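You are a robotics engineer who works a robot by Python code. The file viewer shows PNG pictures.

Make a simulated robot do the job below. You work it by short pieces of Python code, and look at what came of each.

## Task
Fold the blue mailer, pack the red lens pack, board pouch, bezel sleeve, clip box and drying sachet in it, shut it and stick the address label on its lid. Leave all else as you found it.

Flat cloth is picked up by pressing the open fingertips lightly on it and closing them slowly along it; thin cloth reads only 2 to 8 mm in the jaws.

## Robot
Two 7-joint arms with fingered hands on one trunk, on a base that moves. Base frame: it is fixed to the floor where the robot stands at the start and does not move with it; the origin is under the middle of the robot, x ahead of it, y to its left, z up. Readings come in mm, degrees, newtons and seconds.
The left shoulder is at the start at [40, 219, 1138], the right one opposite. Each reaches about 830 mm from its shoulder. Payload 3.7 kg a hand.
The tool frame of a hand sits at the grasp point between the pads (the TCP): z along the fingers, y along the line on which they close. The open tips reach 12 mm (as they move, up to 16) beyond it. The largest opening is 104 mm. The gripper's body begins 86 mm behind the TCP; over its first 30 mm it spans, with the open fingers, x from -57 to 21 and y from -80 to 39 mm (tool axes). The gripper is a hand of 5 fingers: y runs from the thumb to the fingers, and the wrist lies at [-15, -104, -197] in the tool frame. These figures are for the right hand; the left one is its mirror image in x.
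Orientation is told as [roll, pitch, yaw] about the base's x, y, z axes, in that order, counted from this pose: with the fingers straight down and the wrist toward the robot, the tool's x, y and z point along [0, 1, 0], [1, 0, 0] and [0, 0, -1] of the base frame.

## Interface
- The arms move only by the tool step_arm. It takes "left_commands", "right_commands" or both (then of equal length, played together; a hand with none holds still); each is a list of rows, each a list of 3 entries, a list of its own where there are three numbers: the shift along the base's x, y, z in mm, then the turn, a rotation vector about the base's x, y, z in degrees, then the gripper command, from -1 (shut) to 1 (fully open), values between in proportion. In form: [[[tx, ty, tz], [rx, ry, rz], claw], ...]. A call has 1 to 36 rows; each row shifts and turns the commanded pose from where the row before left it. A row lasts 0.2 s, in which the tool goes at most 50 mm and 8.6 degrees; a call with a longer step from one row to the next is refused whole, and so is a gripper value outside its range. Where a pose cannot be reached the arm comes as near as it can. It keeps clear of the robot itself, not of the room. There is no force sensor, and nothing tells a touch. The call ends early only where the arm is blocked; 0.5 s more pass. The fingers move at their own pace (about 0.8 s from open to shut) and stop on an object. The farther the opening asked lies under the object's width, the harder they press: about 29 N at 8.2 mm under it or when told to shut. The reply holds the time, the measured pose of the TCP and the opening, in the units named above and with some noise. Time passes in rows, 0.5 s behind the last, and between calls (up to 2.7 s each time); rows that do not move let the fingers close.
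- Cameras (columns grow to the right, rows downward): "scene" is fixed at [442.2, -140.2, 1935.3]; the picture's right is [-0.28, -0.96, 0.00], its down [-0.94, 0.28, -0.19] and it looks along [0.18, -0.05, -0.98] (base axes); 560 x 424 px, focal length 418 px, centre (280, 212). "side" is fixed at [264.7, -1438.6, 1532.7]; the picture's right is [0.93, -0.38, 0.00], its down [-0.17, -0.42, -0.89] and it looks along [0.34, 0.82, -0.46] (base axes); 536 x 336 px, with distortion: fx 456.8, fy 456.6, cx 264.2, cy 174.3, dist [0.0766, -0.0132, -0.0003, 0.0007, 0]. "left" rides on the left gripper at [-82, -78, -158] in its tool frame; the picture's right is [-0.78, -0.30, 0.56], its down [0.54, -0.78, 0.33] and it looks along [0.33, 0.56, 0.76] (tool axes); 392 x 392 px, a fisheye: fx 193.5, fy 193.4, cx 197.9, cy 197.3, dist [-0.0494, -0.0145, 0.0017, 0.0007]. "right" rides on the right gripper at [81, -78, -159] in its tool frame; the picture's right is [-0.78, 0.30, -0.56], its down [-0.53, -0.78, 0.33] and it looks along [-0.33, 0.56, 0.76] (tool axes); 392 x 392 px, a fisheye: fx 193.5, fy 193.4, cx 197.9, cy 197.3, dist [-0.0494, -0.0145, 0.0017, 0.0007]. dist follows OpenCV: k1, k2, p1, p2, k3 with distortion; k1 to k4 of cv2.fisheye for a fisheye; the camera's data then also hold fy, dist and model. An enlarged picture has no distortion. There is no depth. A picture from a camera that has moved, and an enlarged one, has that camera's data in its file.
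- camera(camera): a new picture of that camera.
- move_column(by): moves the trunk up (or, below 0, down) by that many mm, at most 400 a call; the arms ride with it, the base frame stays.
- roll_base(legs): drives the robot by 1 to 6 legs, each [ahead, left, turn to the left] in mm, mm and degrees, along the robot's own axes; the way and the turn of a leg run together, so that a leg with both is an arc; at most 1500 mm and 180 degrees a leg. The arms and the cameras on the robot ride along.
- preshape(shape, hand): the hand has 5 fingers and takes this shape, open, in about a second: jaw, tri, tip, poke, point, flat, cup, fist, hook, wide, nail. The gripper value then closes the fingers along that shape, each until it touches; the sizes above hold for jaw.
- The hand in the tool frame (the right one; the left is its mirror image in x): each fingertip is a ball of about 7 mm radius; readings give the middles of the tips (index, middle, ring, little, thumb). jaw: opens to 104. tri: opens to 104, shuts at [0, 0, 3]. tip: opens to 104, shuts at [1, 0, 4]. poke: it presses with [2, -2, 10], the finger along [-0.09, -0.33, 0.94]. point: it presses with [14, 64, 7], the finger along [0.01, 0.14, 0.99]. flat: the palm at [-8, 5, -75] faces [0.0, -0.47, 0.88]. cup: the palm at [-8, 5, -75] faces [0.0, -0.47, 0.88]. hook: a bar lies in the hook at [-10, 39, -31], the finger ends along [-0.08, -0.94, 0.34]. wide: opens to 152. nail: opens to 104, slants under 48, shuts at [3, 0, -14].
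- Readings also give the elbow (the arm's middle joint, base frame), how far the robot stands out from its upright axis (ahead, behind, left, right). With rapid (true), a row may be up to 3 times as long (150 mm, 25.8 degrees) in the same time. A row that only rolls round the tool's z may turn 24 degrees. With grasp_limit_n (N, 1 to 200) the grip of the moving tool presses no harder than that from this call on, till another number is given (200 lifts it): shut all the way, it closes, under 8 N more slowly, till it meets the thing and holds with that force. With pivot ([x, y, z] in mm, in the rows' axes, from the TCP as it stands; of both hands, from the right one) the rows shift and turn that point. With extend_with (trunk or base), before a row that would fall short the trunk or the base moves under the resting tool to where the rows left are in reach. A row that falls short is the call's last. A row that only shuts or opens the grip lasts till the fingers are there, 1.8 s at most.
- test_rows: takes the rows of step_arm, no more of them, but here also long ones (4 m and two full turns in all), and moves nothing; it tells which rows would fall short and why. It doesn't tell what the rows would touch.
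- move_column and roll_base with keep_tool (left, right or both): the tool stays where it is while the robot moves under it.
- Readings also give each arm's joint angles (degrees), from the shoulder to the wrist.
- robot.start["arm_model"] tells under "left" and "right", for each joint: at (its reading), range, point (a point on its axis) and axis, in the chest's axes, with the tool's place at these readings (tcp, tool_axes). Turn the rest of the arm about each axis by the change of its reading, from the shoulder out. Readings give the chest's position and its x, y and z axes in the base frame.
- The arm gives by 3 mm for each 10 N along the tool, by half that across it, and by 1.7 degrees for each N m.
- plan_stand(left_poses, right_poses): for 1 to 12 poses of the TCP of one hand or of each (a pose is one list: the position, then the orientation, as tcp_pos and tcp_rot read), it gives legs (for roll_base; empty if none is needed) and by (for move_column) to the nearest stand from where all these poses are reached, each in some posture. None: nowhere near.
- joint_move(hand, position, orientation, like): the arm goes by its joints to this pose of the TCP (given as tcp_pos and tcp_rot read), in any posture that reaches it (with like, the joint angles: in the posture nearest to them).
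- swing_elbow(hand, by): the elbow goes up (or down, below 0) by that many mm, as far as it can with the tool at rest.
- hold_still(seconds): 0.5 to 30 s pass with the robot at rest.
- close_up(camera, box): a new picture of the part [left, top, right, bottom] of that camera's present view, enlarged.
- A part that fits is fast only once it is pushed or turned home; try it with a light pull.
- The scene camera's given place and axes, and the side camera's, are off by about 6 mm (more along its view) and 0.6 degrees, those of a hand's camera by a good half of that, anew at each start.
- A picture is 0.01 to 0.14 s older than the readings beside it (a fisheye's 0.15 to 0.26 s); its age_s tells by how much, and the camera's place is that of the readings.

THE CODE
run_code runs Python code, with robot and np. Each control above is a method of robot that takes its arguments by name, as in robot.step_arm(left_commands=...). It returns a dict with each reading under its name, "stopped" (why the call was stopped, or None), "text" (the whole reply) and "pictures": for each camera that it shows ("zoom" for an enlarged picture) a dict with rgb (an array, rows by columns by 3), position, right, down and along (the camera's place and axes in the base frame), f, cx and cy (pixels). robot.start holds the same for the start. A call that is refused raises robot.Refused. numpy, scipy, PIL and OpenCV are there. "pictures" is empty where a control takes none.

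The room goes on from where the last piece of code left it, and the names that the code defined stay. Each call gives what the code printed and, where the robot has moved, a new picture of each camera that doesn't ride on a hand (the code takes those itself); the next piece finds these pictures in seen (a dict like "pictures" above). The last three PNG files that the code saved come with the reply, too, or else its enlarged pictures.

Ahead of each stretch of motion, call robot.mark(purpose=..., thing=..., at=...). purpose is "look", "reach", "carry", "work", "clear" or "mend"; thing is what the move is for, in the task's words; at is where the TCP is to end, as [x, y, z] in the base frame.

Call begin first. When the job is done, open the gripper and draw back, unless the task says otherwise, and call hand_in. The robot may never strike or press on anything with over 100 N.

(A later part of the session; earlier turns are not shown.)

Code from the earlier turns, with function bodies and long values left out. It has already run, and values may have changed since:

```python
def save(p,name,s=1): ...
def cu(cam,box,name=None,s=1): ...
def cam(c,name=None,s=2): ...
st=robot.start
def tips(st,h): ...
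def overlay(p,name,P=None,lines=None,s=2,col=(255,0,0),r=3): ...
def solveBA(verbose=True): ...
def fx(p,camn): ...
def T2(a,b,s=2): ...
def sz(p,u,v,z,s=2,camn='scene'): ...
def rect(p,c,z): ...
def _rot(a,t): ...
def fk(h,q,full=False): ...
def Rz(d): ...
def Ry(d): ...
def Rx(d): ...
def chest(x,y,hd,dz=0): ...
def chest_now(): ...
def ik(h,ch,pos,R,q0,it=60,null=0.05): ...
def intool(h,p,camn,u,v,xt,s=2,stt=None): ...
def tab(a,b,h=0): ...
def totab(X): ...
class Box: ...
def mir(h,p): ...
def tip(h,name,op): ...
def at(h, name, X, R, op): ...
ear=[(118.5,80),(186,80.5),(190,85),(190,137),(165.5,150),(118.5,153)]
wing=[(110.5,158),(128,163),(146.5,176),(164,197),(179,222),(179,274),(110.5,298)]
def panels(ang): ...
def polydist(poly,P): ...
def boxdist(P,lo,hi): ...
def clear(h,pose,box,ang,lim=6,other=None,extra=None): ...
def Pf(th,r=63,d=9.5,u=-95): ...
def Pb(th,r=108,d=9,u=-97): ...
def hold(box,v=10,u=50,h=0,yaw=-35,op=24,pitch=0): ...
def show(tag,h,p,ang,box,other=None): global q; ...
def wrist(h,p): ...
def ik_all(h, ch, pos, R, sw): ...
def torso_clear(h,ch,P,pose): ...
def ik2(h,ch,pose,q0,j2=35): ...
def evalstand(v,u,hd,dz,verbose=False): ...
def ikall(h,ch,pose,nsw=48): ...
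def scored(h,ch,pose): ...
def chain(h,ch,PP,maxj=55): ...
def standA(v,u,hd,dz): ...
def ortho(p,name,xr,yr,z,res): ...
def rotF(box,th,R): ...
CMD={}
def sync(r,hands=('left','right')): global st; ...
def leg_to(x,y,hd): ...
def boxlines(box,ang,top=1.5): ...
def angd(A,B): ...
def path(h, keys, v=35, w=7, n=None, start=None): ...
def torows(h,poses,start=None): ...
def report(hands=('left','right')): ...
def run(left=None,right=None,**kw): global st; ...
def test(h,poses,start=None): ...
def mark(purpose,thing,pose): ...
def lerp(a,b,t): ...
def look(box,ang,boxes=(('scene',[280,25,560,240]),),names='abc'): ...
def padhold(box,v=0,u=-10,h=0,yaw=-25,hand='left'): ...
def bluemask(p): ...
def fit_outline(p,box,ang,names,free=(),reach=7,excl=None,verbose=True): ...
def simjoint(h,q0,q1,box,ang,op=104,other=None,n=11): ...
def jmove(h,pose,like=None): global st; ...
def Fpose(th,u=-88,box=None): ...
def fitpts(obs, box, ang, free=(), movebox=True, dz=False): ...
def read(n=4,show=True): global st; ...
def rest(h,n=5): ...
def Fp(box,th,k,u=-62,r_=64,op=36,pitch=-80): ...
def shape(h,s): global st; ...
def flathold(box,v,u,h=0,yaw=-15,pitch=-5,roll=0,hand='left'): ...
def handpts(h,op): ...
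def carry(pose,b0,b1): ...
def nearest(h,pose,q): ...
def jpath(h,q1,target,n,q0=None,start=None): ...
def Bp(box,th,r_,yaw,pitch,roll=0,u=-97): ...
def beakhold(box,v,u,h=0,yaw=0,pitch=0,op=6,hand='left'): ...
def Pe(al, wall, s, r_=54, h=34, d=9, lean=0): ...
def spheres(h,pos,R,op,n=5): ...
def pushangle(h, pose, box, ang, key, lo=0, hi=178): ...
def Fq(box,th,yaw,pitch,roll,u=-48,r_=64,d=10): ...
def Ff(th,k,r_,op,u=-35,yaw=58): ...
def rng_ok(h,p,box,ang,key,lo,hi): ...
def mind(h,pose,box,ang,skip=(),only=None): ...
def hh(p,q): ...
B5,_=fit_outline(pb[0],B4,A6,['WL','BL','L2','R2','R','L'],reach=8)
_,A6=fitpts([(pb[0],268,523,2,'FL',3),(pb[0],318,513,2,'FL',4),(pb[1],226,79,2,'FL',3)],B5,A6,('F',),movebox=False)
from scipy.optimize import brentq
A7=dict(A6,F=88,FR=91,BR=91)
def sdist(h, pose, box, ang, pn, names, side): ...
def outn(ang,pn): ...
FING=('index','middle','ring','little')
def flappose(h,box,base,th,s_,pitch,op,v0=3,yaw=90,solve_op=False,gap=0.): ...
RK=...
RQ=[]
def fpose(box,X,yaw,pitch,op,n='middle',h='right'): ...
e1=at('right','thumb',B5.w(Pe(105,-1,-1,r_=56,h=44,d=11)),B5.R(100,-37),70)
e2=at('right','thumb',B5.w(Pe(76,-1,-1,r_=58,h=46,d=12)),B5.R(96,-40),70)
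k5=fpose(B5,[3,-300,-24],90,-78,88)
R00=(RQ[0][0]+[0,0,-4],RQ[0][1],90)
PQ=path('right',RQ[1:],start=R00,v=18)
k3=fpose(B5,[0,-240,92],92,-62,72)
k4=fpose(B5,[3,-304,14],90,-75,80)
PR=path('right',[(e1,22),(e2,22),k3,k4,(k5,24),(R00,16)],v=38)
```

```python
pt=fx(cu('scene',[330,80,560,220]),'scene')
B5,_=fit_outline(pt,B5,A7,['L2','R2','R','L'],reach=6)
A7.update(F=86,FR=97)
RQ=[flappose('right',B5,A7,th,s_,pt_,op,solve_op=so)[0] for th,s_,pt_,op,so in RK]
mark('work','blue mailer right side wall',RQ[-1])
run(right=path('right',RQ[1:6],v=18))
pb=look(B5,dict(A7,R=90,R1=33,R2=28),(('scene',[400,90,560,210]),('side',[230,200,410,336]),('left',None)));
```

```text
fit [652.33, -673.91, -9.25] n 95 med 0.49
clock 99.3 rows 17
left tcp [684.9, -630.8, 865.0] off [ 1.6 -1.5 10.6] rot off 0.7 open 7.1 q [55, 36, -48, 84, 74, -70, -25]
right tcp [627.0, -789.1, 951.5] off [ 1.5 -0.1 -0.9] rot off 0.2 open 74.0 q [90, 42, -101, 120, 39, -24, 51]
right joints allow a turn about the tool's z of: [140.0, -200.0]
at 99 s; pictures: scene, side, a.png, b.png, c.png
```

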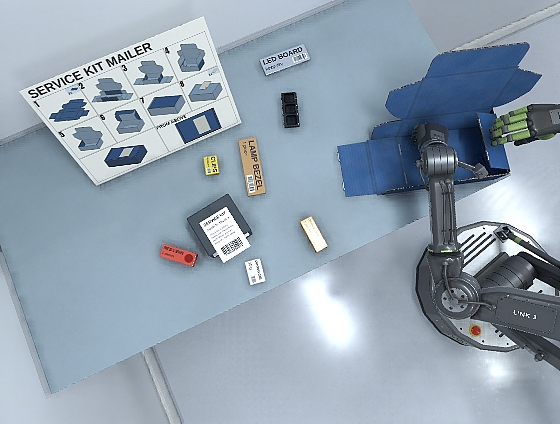

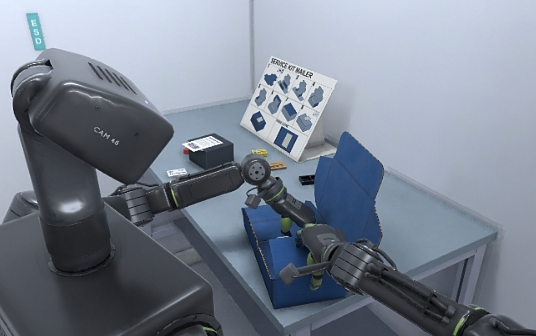

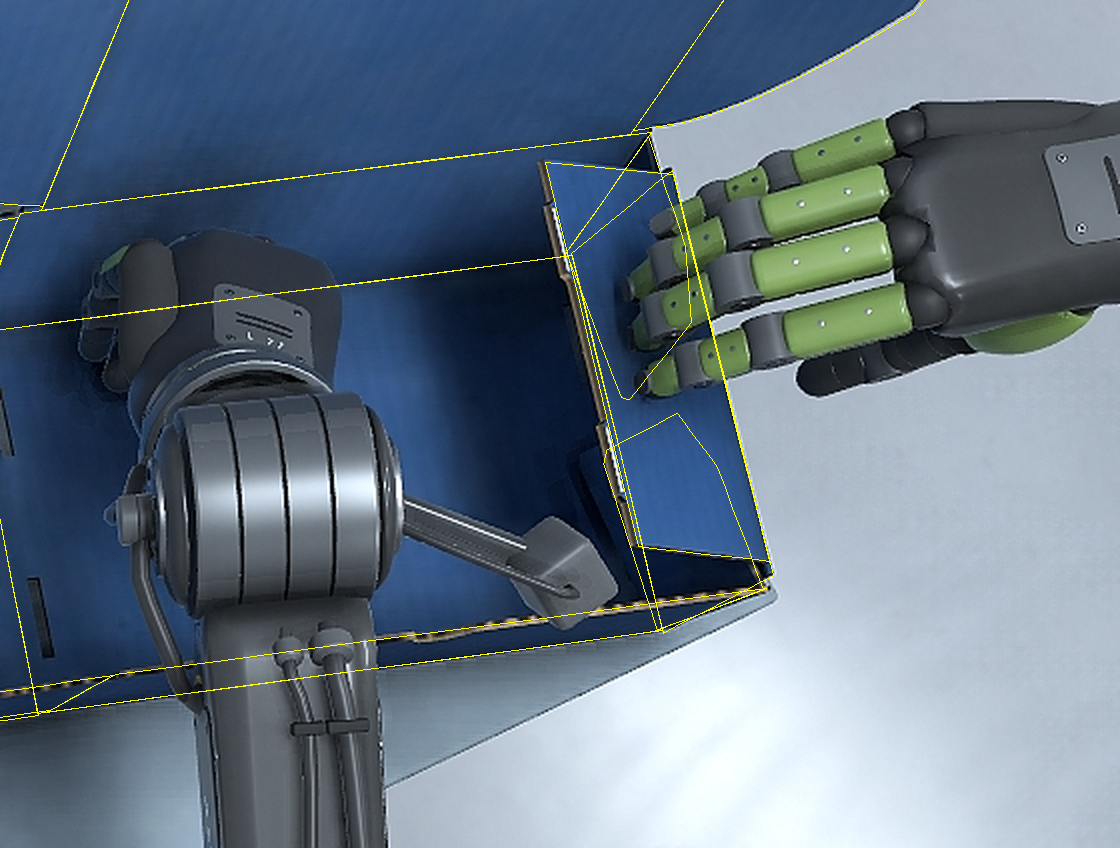

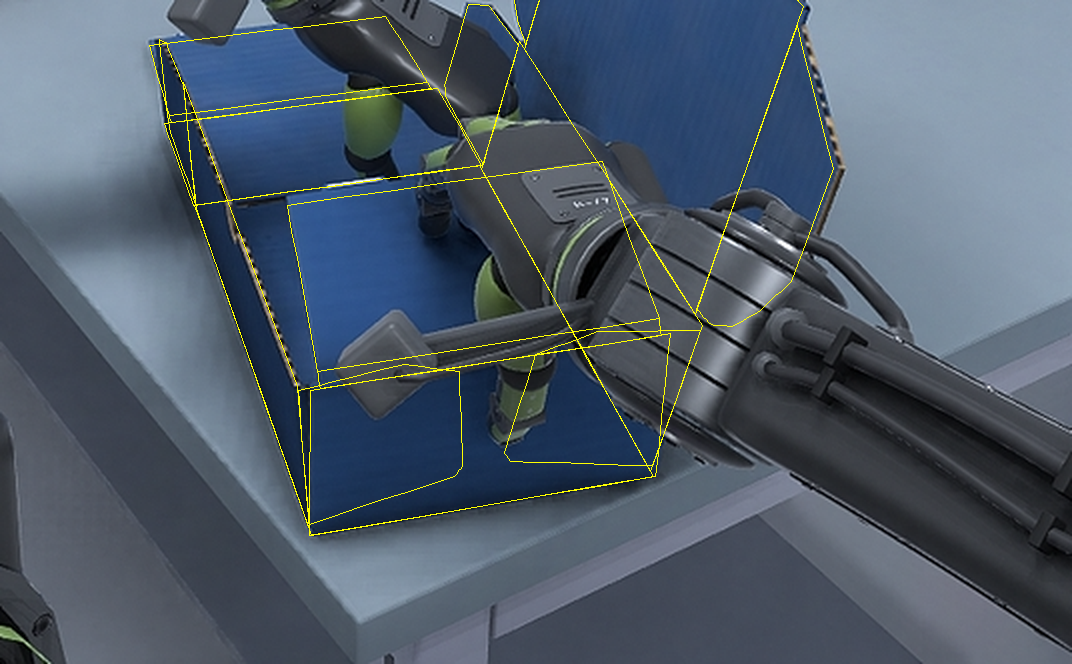

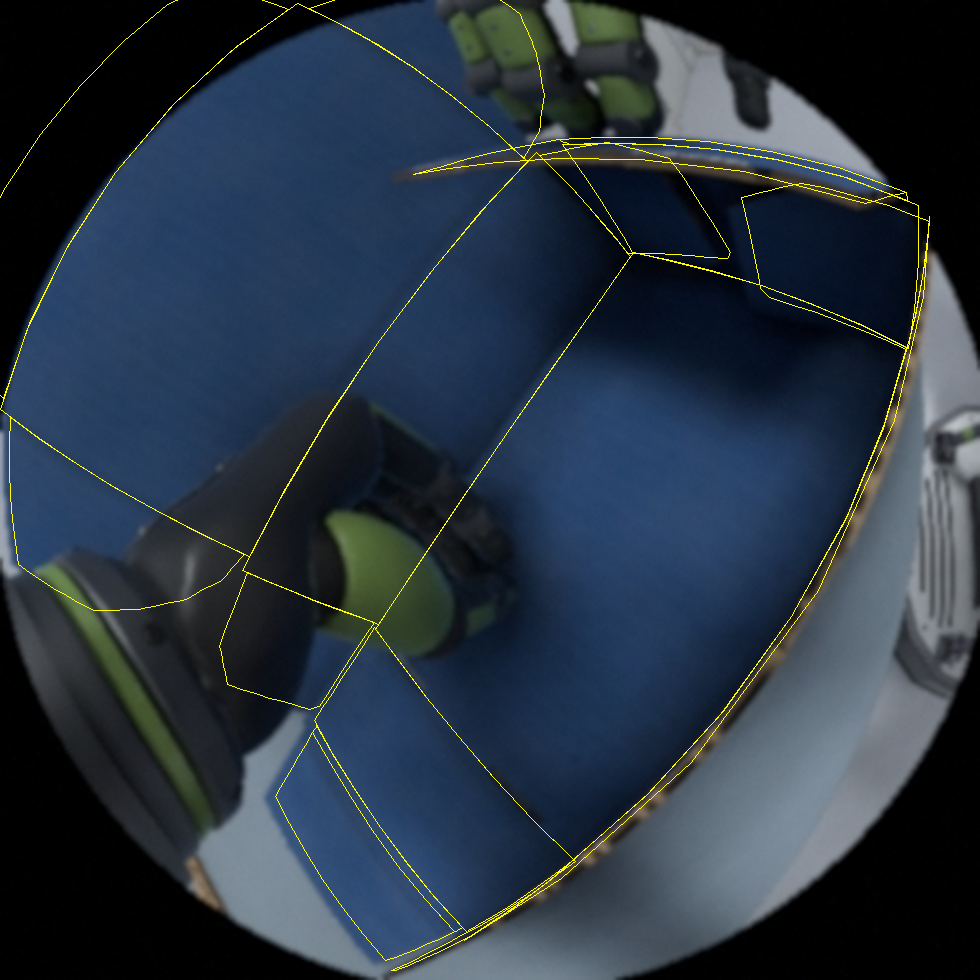

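```python
run(right=path('right',RQ[6:9],v=9,w=4))
pb=look(B5,dict(A7,R=90,R1=78,R2=67,B=82),(('scene',[430,100,550,190]),('side',[230,200,410,336]),('left',None)));
```

```text
clock 101.4 rows 8
left tcp [683.0, -629.6, 864.0] off [-0.3 -0.3  9.6] rot off 1.1 open 7.1 q [55, 36, -48, 84, 74, -70, -25]
right tcp [630.0, -768.2, 921.1] off [ 2.6  8.9 24.2] rot off 4.1 open 47.1 q [110, 21, -119, 104, 81, -27, 33]
right joints allow a turn about the tool's z of: [170.0, 0.0]
at 101 s; pictures: scene, side, a.png, b.png, c.png
```

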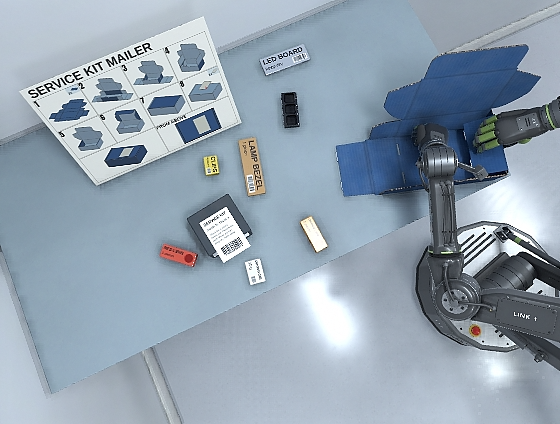

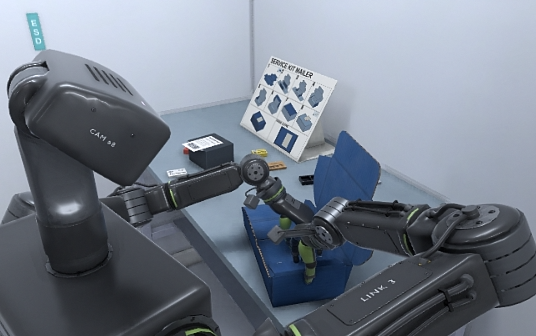

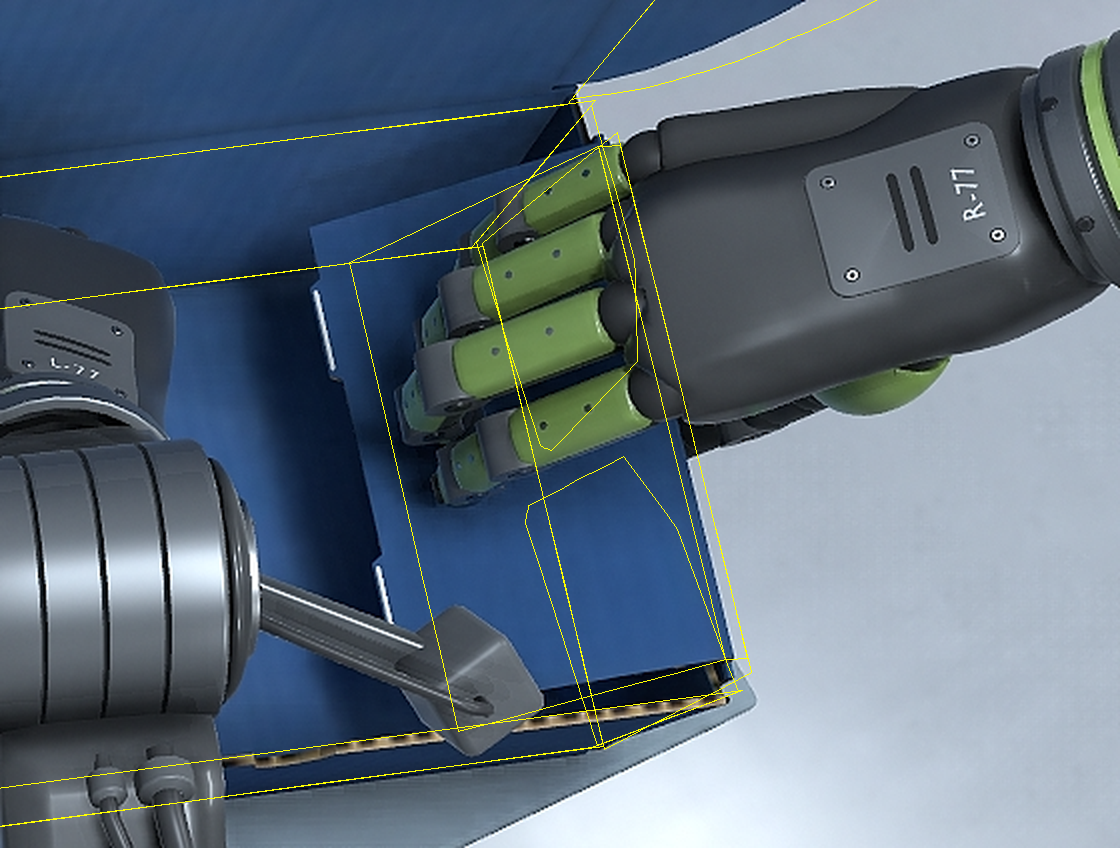

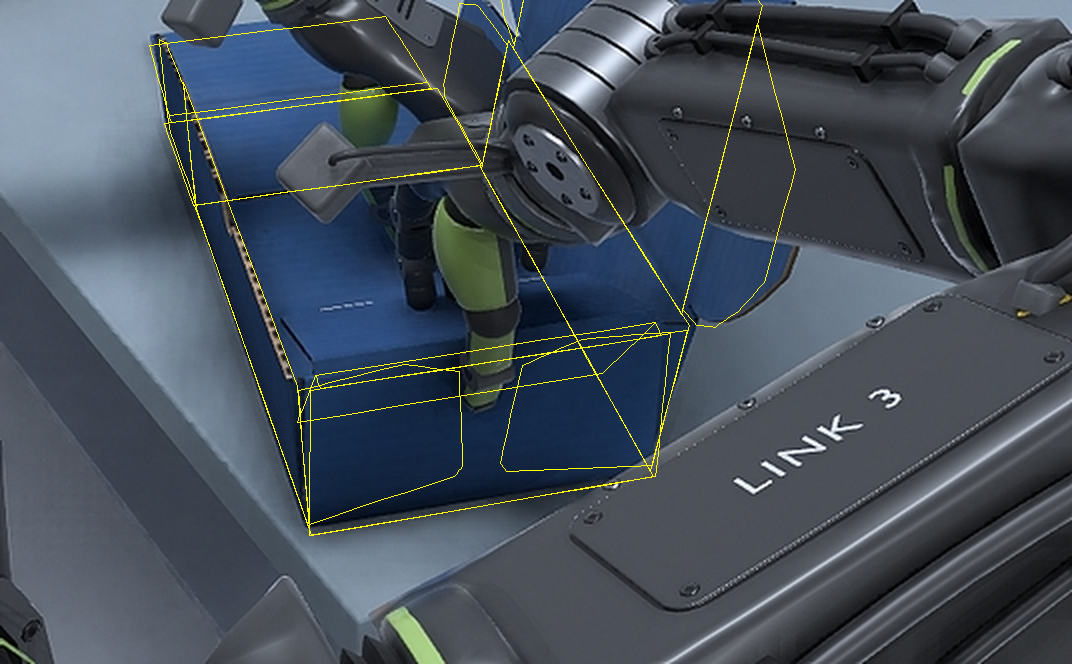

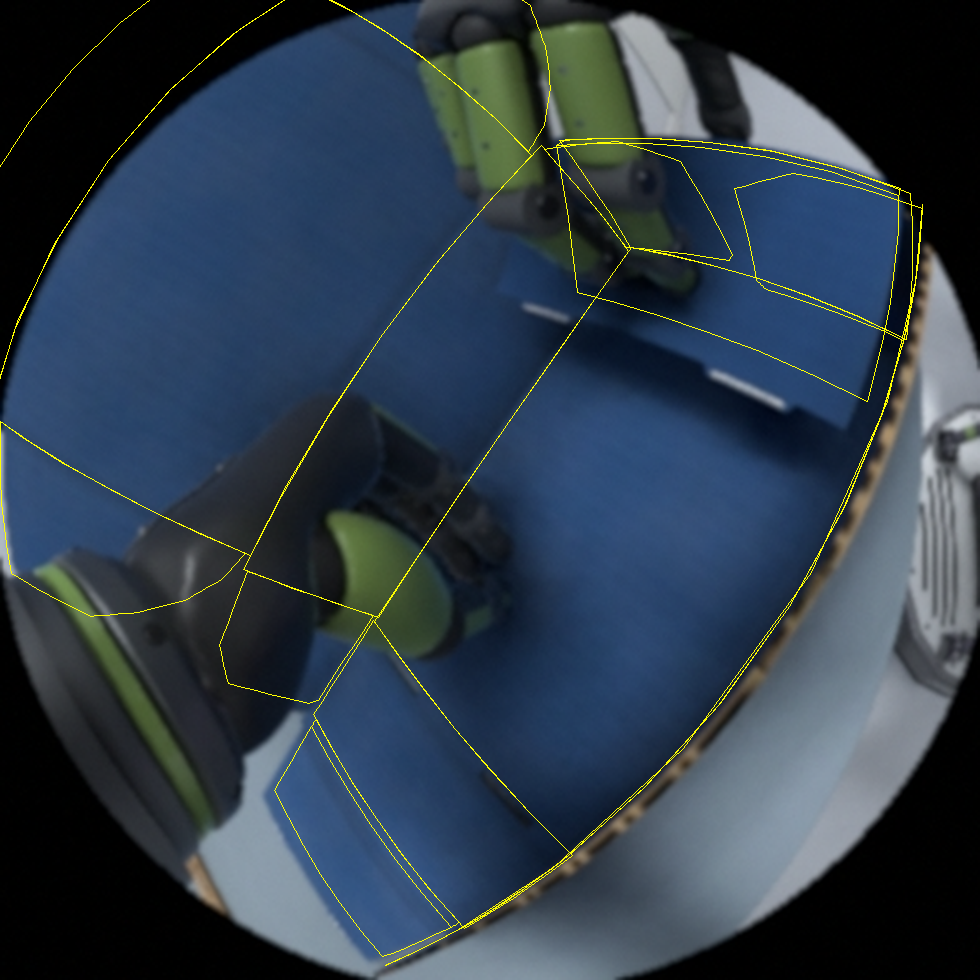

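```python
print(st['text'])
print(B5.l(tips(st,'right')))
q1=fx(cu('scene',[478,148,524,183]),'scene'); save(q1,'a.png',2)
q2=fx(cu('side',[262,245,362,312]),'side'); save(q2,'b.png',2)
q3=fx(cam('right'),'right'); save(q3,'c.png',2.5)
```

```text
clock: 101.4
left_tcp_pos: [683.0, -629.6, 864.0]
left_tcp_rot: [0.6, -0.9, -35.4]
left_opening: 7.1
left_shape: jaw
left_fingertips: [[-5.0, 8.7, 3.0], [10.7, 11.1, 3.6], [27.7, 10.7, -0.2], [43.5, 13.9, -12.2], [2.2, -6.9, 2.2]]
left_joint angles: [55.3, 35.9, -47.8, 83.5, 74.4, -69.7, -24.8]
left_elbow: [321.0, -514.8, 996.4]
right_tcp_pos: [630.0, -768.2, 921.1]
right_tcp_rot: [-0.4, -4.1, 81.2]
right_opening: 47.1
right_shape: jaw
right_fingertips: [[6.2, 32.3, 3.7], [-10.9, 32.1, 1.7], [-26.9, 28.7, 0.0], [-43.3, 27.8, -11.9], [0.3, -28.4, 2.6]]
right_joint angles: [109.7, 21.3, -119.1, 104.4, 80.6, -27.3, 32.7]
right_elbow: [641.8, -1156.5, 1228.7]
right joints allow a turn about the tool's z of: [170.0, 0.0]
trunk travel left (down, up): [-375.0, 96.0]
robot x, y, heading: [220.7, -978.5, 21.4]
stands out: [627.0, 362.0, 473.0, 388.0]
chest position: [216.1, -979.0, 1135.8]
chest axes: [[0.9303, 0.3667, 0.0021], [-0.3667, 0.9303, -0.0003], [-0.002, -0.0005, 1.0]]
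[[ -13.3  -64.2   68.8]
 [   3.8  -64.4   70.9]
 [  19.8  -67.8   72.4]
 [  36.1  -69.5   84.4]
 [  -6.9 -124.8   65.6]]
at 101 s; pictures: a.png, b.png, c.png
```

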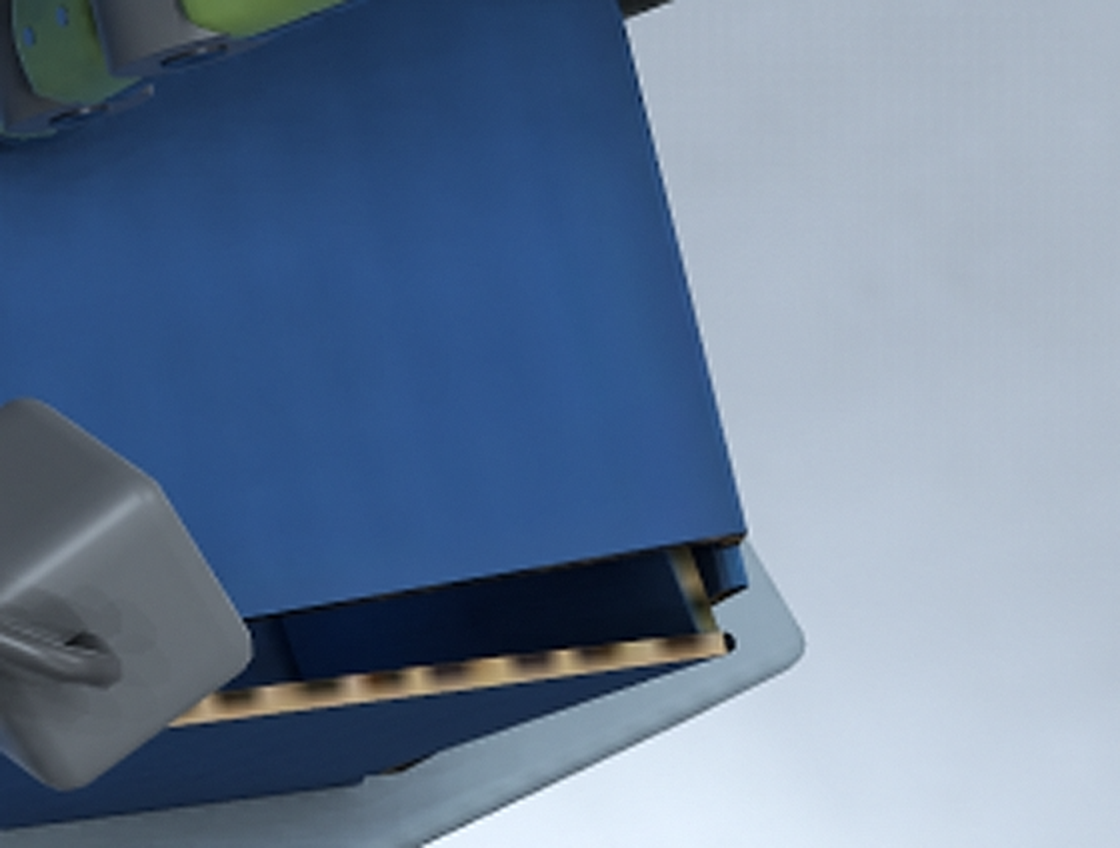

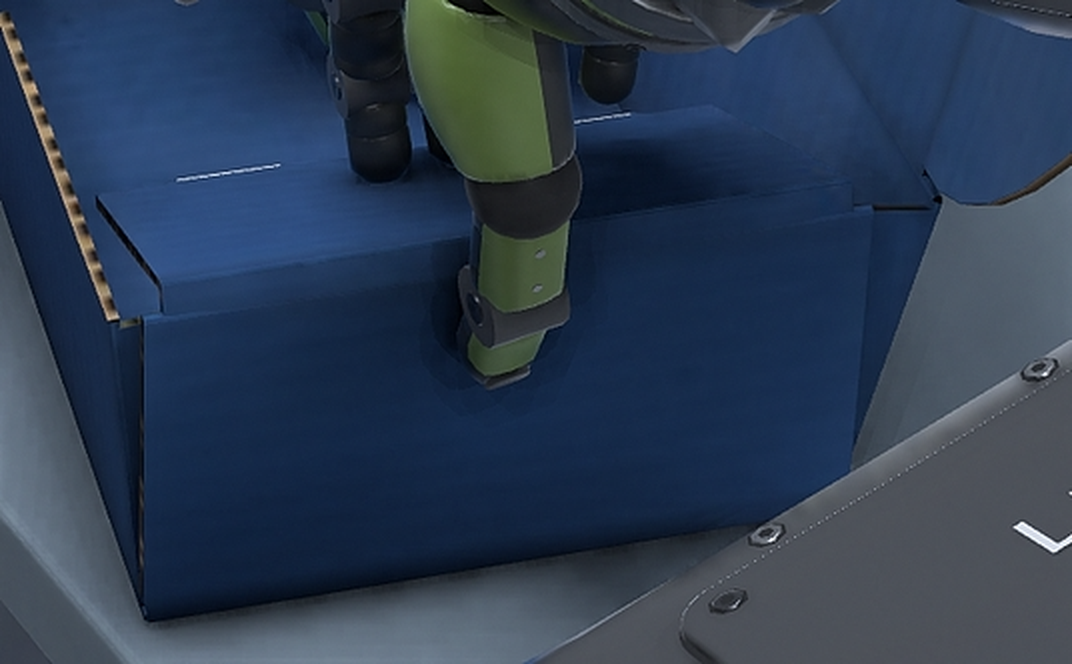

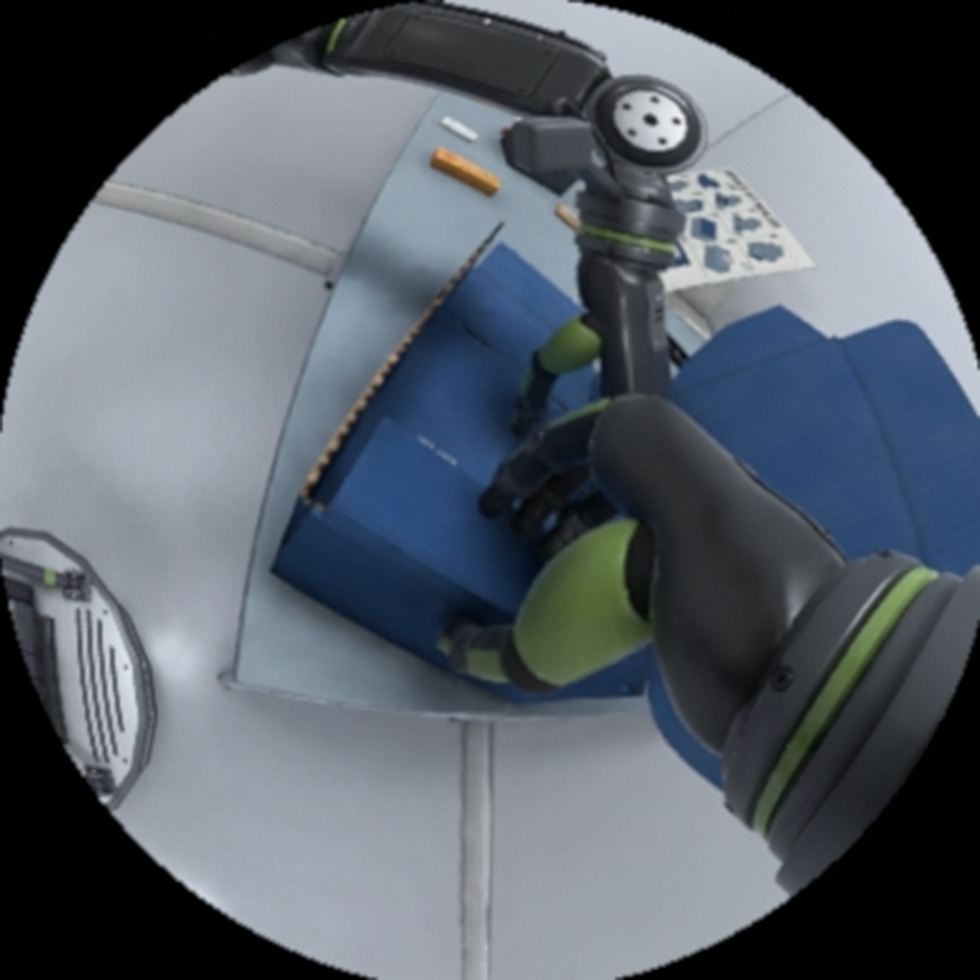

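```python
rel=fpose(B5,[3,-185,142],90,-48,60)
PR=path('right',[((RQ[6][0]+[0,0,2],RQ[6][1],58),16),RQ[5],fpose(B5,[3,-125,140],90,-38,66),rel],v=20)
mark('mend','blue mailer right side wall',rel)
run(right=PR)
pb=look(None,{},(('scene',[400,90,560,210]),('side',[230,200,410,336]),('left',None)));
```

```text
clock 103.8 rows 9
left tcp [684.2, -628.8, 864.2] off [0.9 0.5 9.8] rot off 0.5 open 7.1 q [56, 36, -48, 84, 74, -70, -25]
right tcp [612.1, -882.0, 968.7] off [1.8 0.4 0.4] rot off 0.4 open 61.3 q [50, 66, -70, 132, 5, -5, 62]
right joints allow a turn about the tool's z of: [40.0, -250.0]
at 104 s; pictures: scene, side, a.png, b.png, c.png
```

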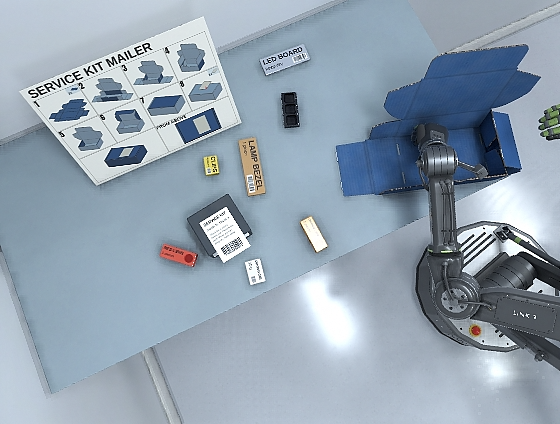

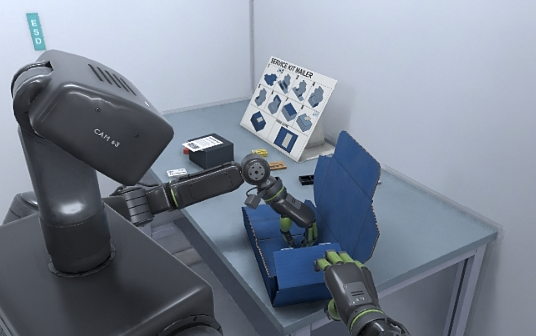

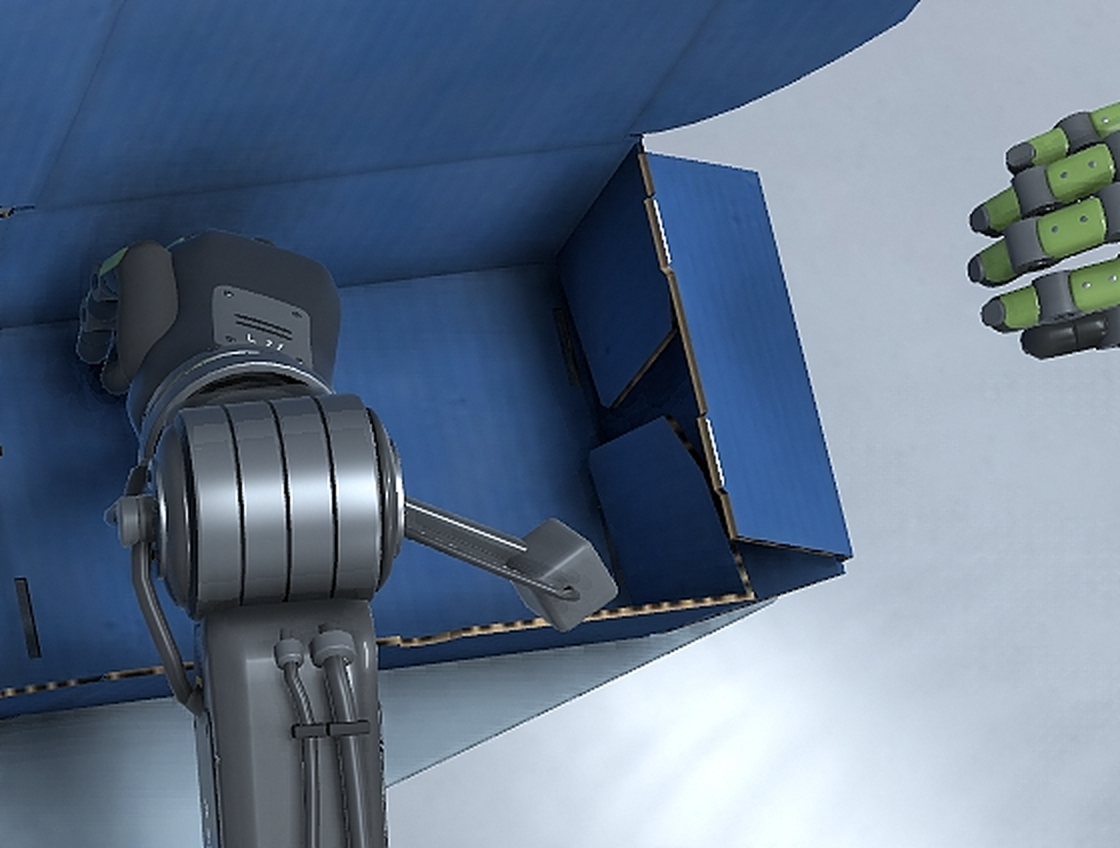

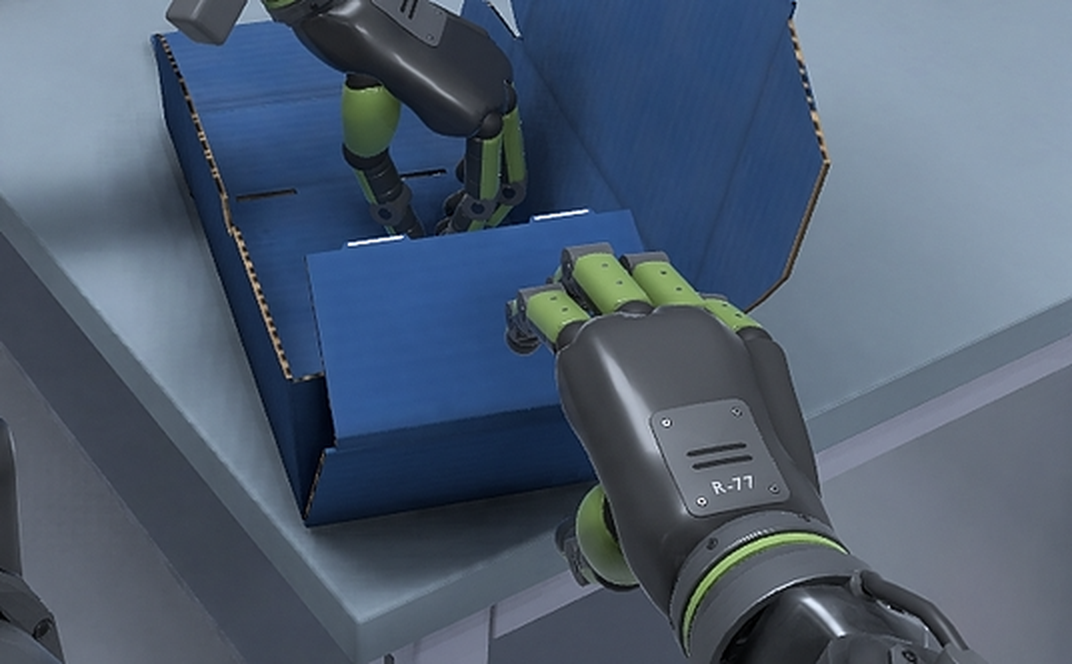

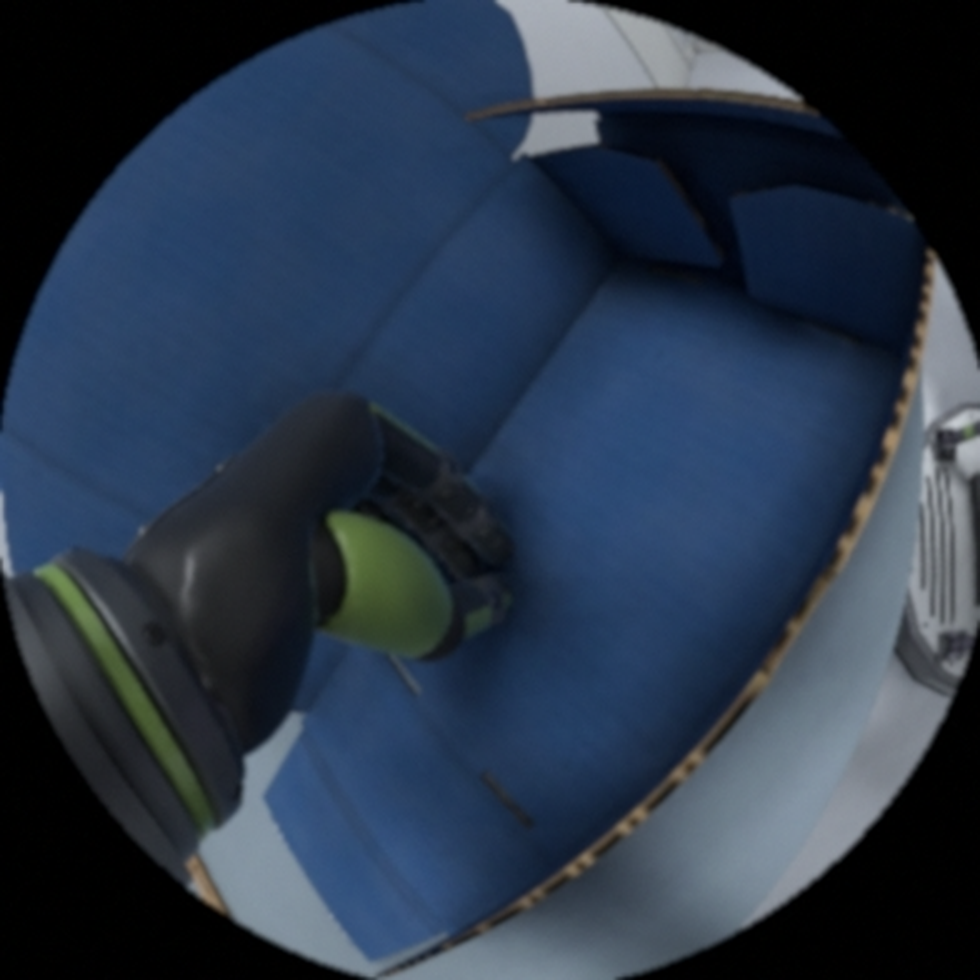

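```python
import inspect
A8=dict(A7,F=84,B=77,R=68,R1=0,R2=72,BR=92,FR=98)
pb=look(B5,A8,(('scene',[400,90,560,210]),('side',[230,200,410,336]),('right',None)))
```

```text
at 104 s; pictures: a.png, b.png, c.png
```

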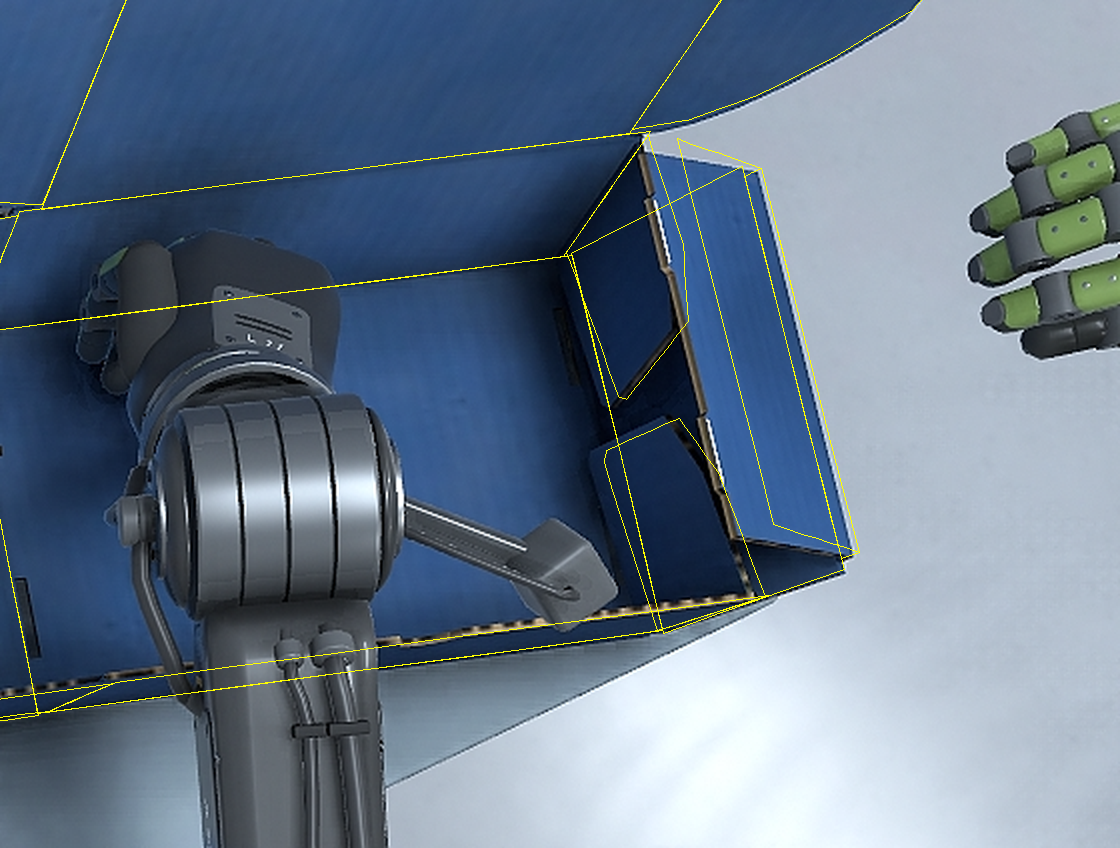

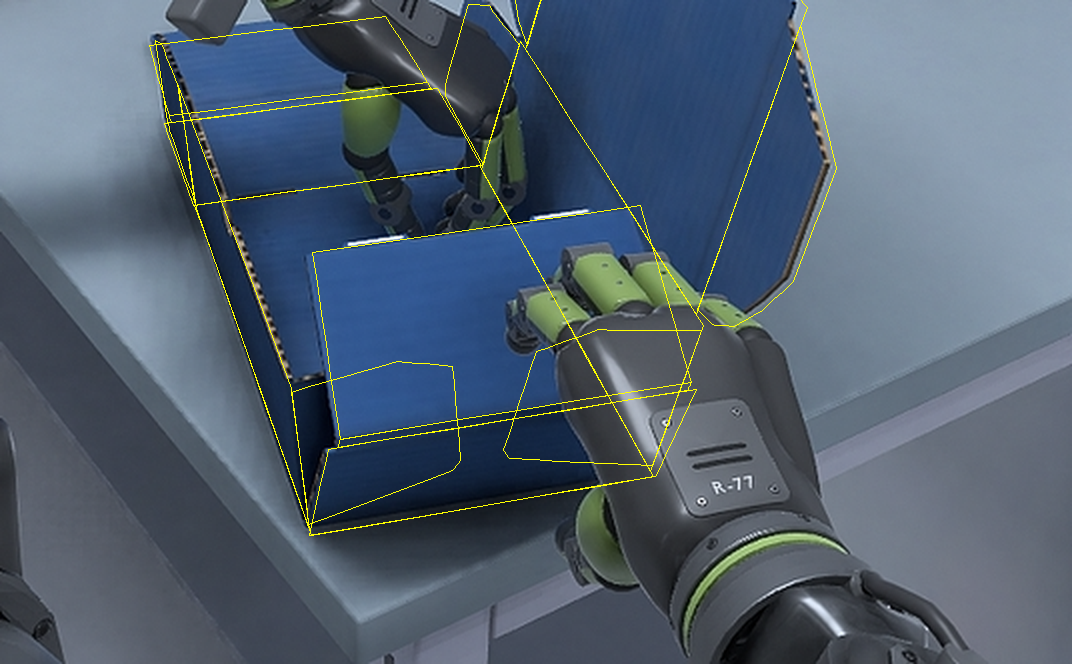

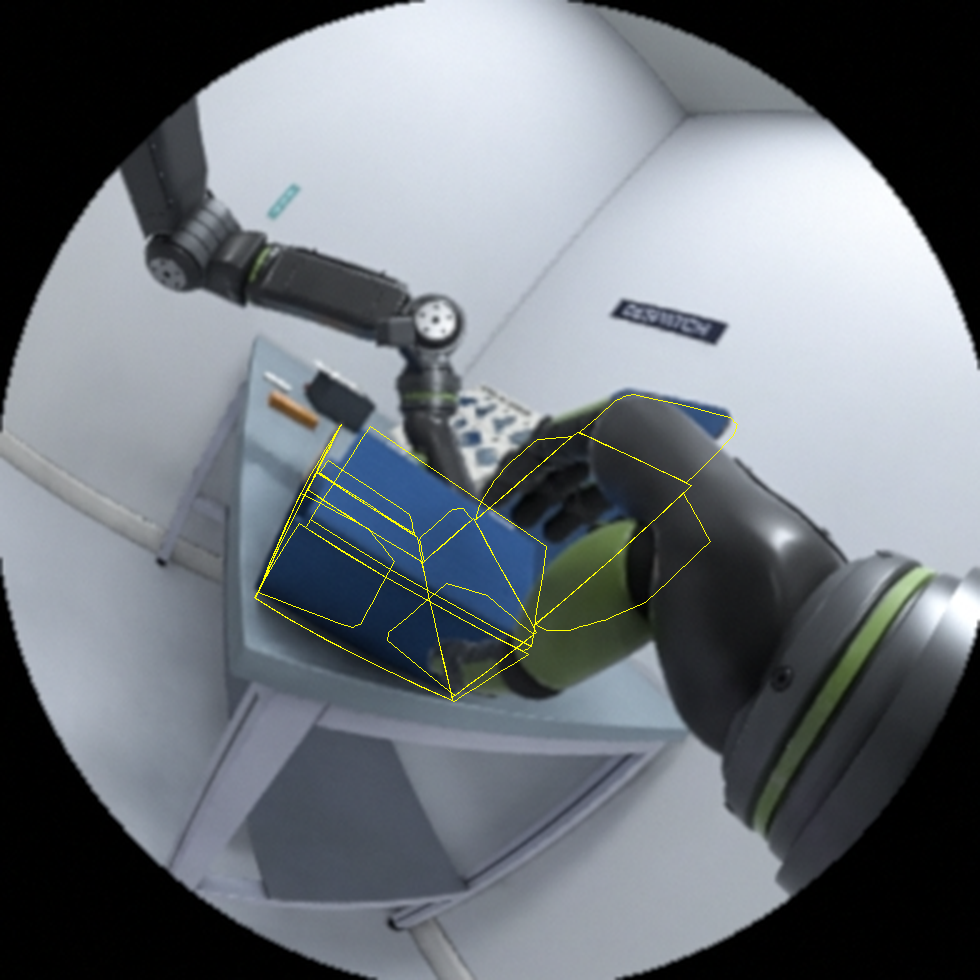

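```python
pc=[fx(cu('scene',[465,100,535,190]),'scene'),fx(cu('side',[265,225,365,305]),'side'),fx(cam('left'),'left')]
save(pc[0],'a.png',2); save(pc[1],'b.png',2); save(pc[2],'c.png',2.5)
print([p['rgb'].shape for p in pc])
print(ear, wing)
```

```text
[(424, 560, 3), (332, 536, 3), (392, 392, 3)]
[(118.5, 80), (186, 80.5), (190, 85), (190, 137), (165.5, 150), (118.5, 153)] [(110.5, 158), (128, 163), (146.5, 176), (164, 197), (179, 222), (179, 274), (110.5, 298)]
at 104 s; pictures: a.png, b.png, c.png
```

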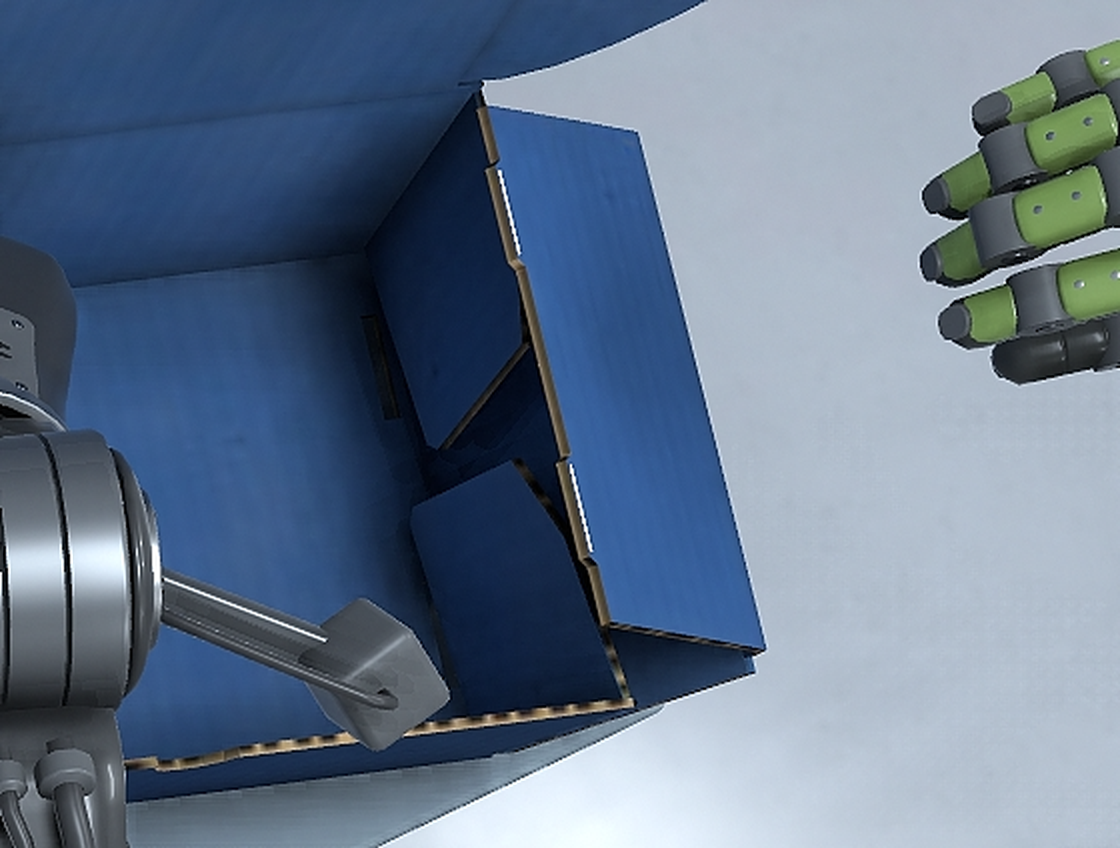

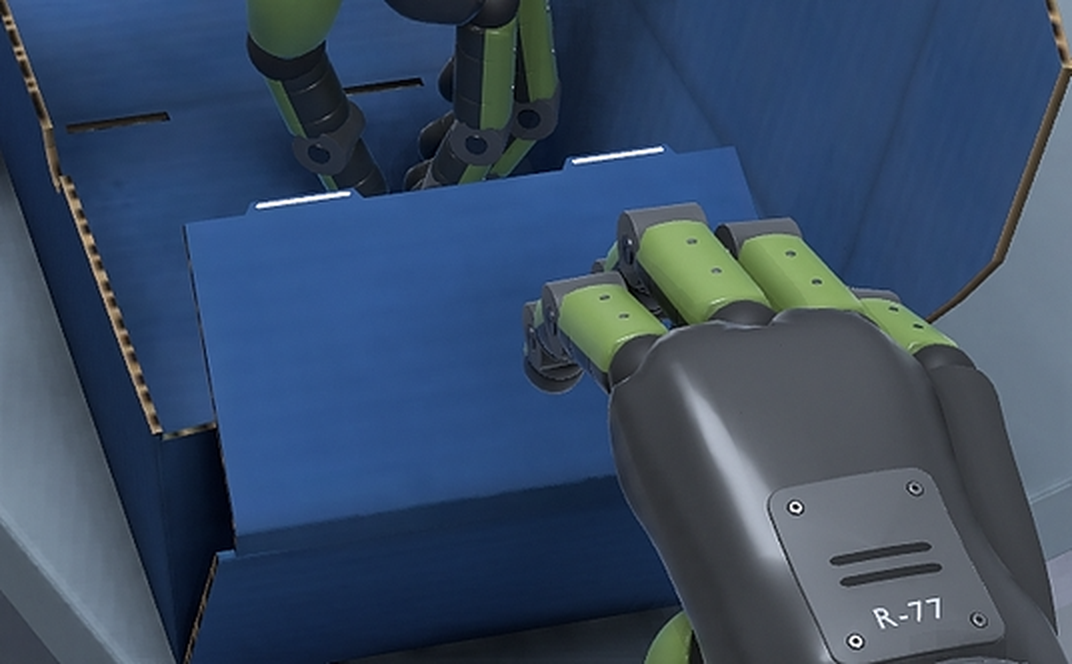

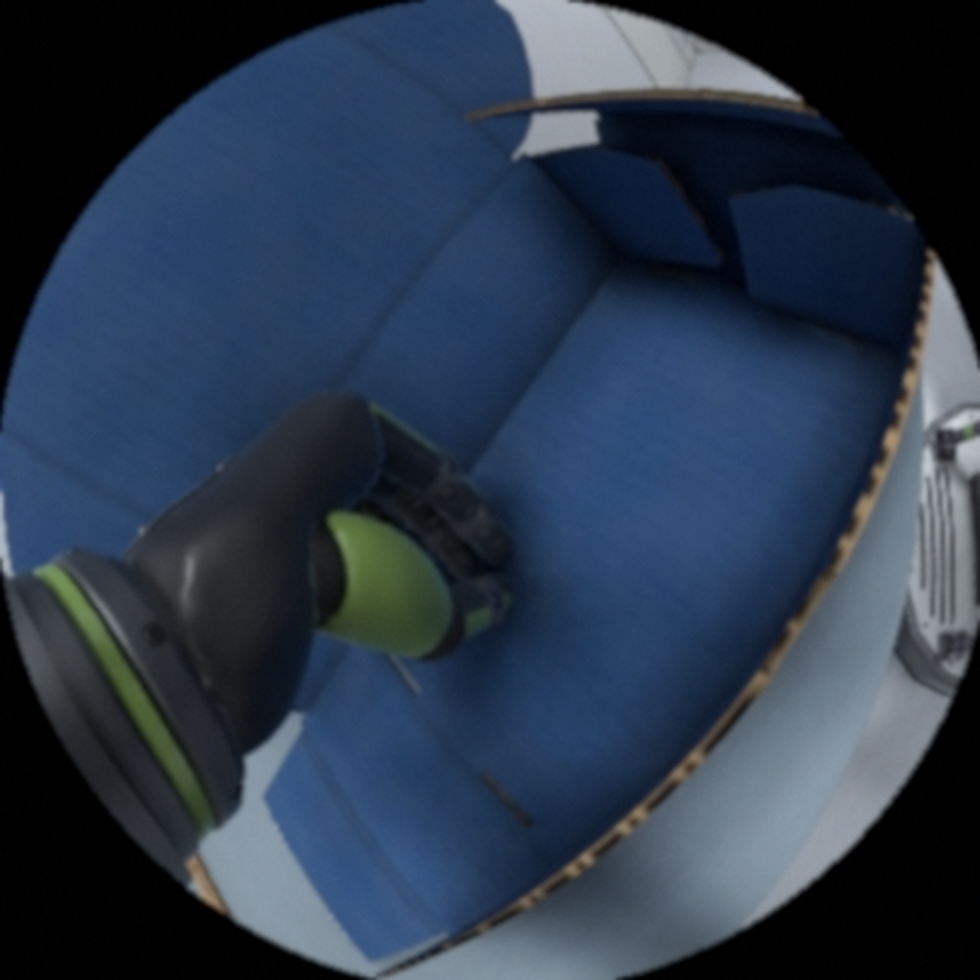

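```python
obs=[(pc[0],480,84,2,'B',3),(pc[0],632,705,2,'F',3),(pc[0],752,671,2,'R',0+3),(pc[0],762,651,2,'R2',0),(pc[0],636,133,2,'R2',1),(pc[0],607,624,2,'R2',3),(pc[0],483,108,2,'R2',2),
(pc[1],158,433,2,'F',3),(pc[1],185,225,2,'R2',3),(pc[1],734,149,2,'R2',2),(pc[1],218,553,2,'R',3),(pc[1],234,532,2,'R2',0),
(pc[0],366,248,2,'B',0),(pc[0],412,512,2,'FR',2),(pc[0],518,462,2,'FR',3),(pc[0],527,343,2,'BR',3),(pc[0],442,446,2,'BR',2),
(pb[1],309,531,2,'R',0),(pb[1],156,37,2,'L2',3)]
B6,A8=fitpts(obs,B5,A8,('F','B','R','R1','R2','FR','BR'))
overlay(pc[0],'a.png',lines=boxlines(B6,A8,0),s=2); overlay(pc[2],'b.png',lines=boxlines(B6,A8,0),s=2.5)
print(A8)
```

```text
fit [653.8, -669.8, -9.9, 84.9, 78.0, 65.1, 20.0, 62.3, 98.0, 92.7] res [ 1.5  0.1  0.1 -0.6 -1.7  0.5 -0.6 -0.1 -0.4  0.  -0.5 -0.4  0.4 -0.4 -0.1  0.6  0.2  0.7  0.8  0.9 -0.1  0.4  0.3 -0.3  0.   0.5  1.9 -0.4 -1.4  0.9 -0.3
 -0.   0.3 -0.4 -1.9 -1.6 -0.8  2. ]
{'F': np.float64(84.86087386023975), 'B': np.float64(77.973356988621), 'WR': 8, 'BR': np.float64(92.71743779973148), 'FR': np.float64(98.03773739988247), 'R': np.float64(65.07528584474852), 'R1': np.float64(19.964282043209668), 'R2': np.float64(62.32037570977688)}
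at 104 s; pictures: a.png, b.png
```

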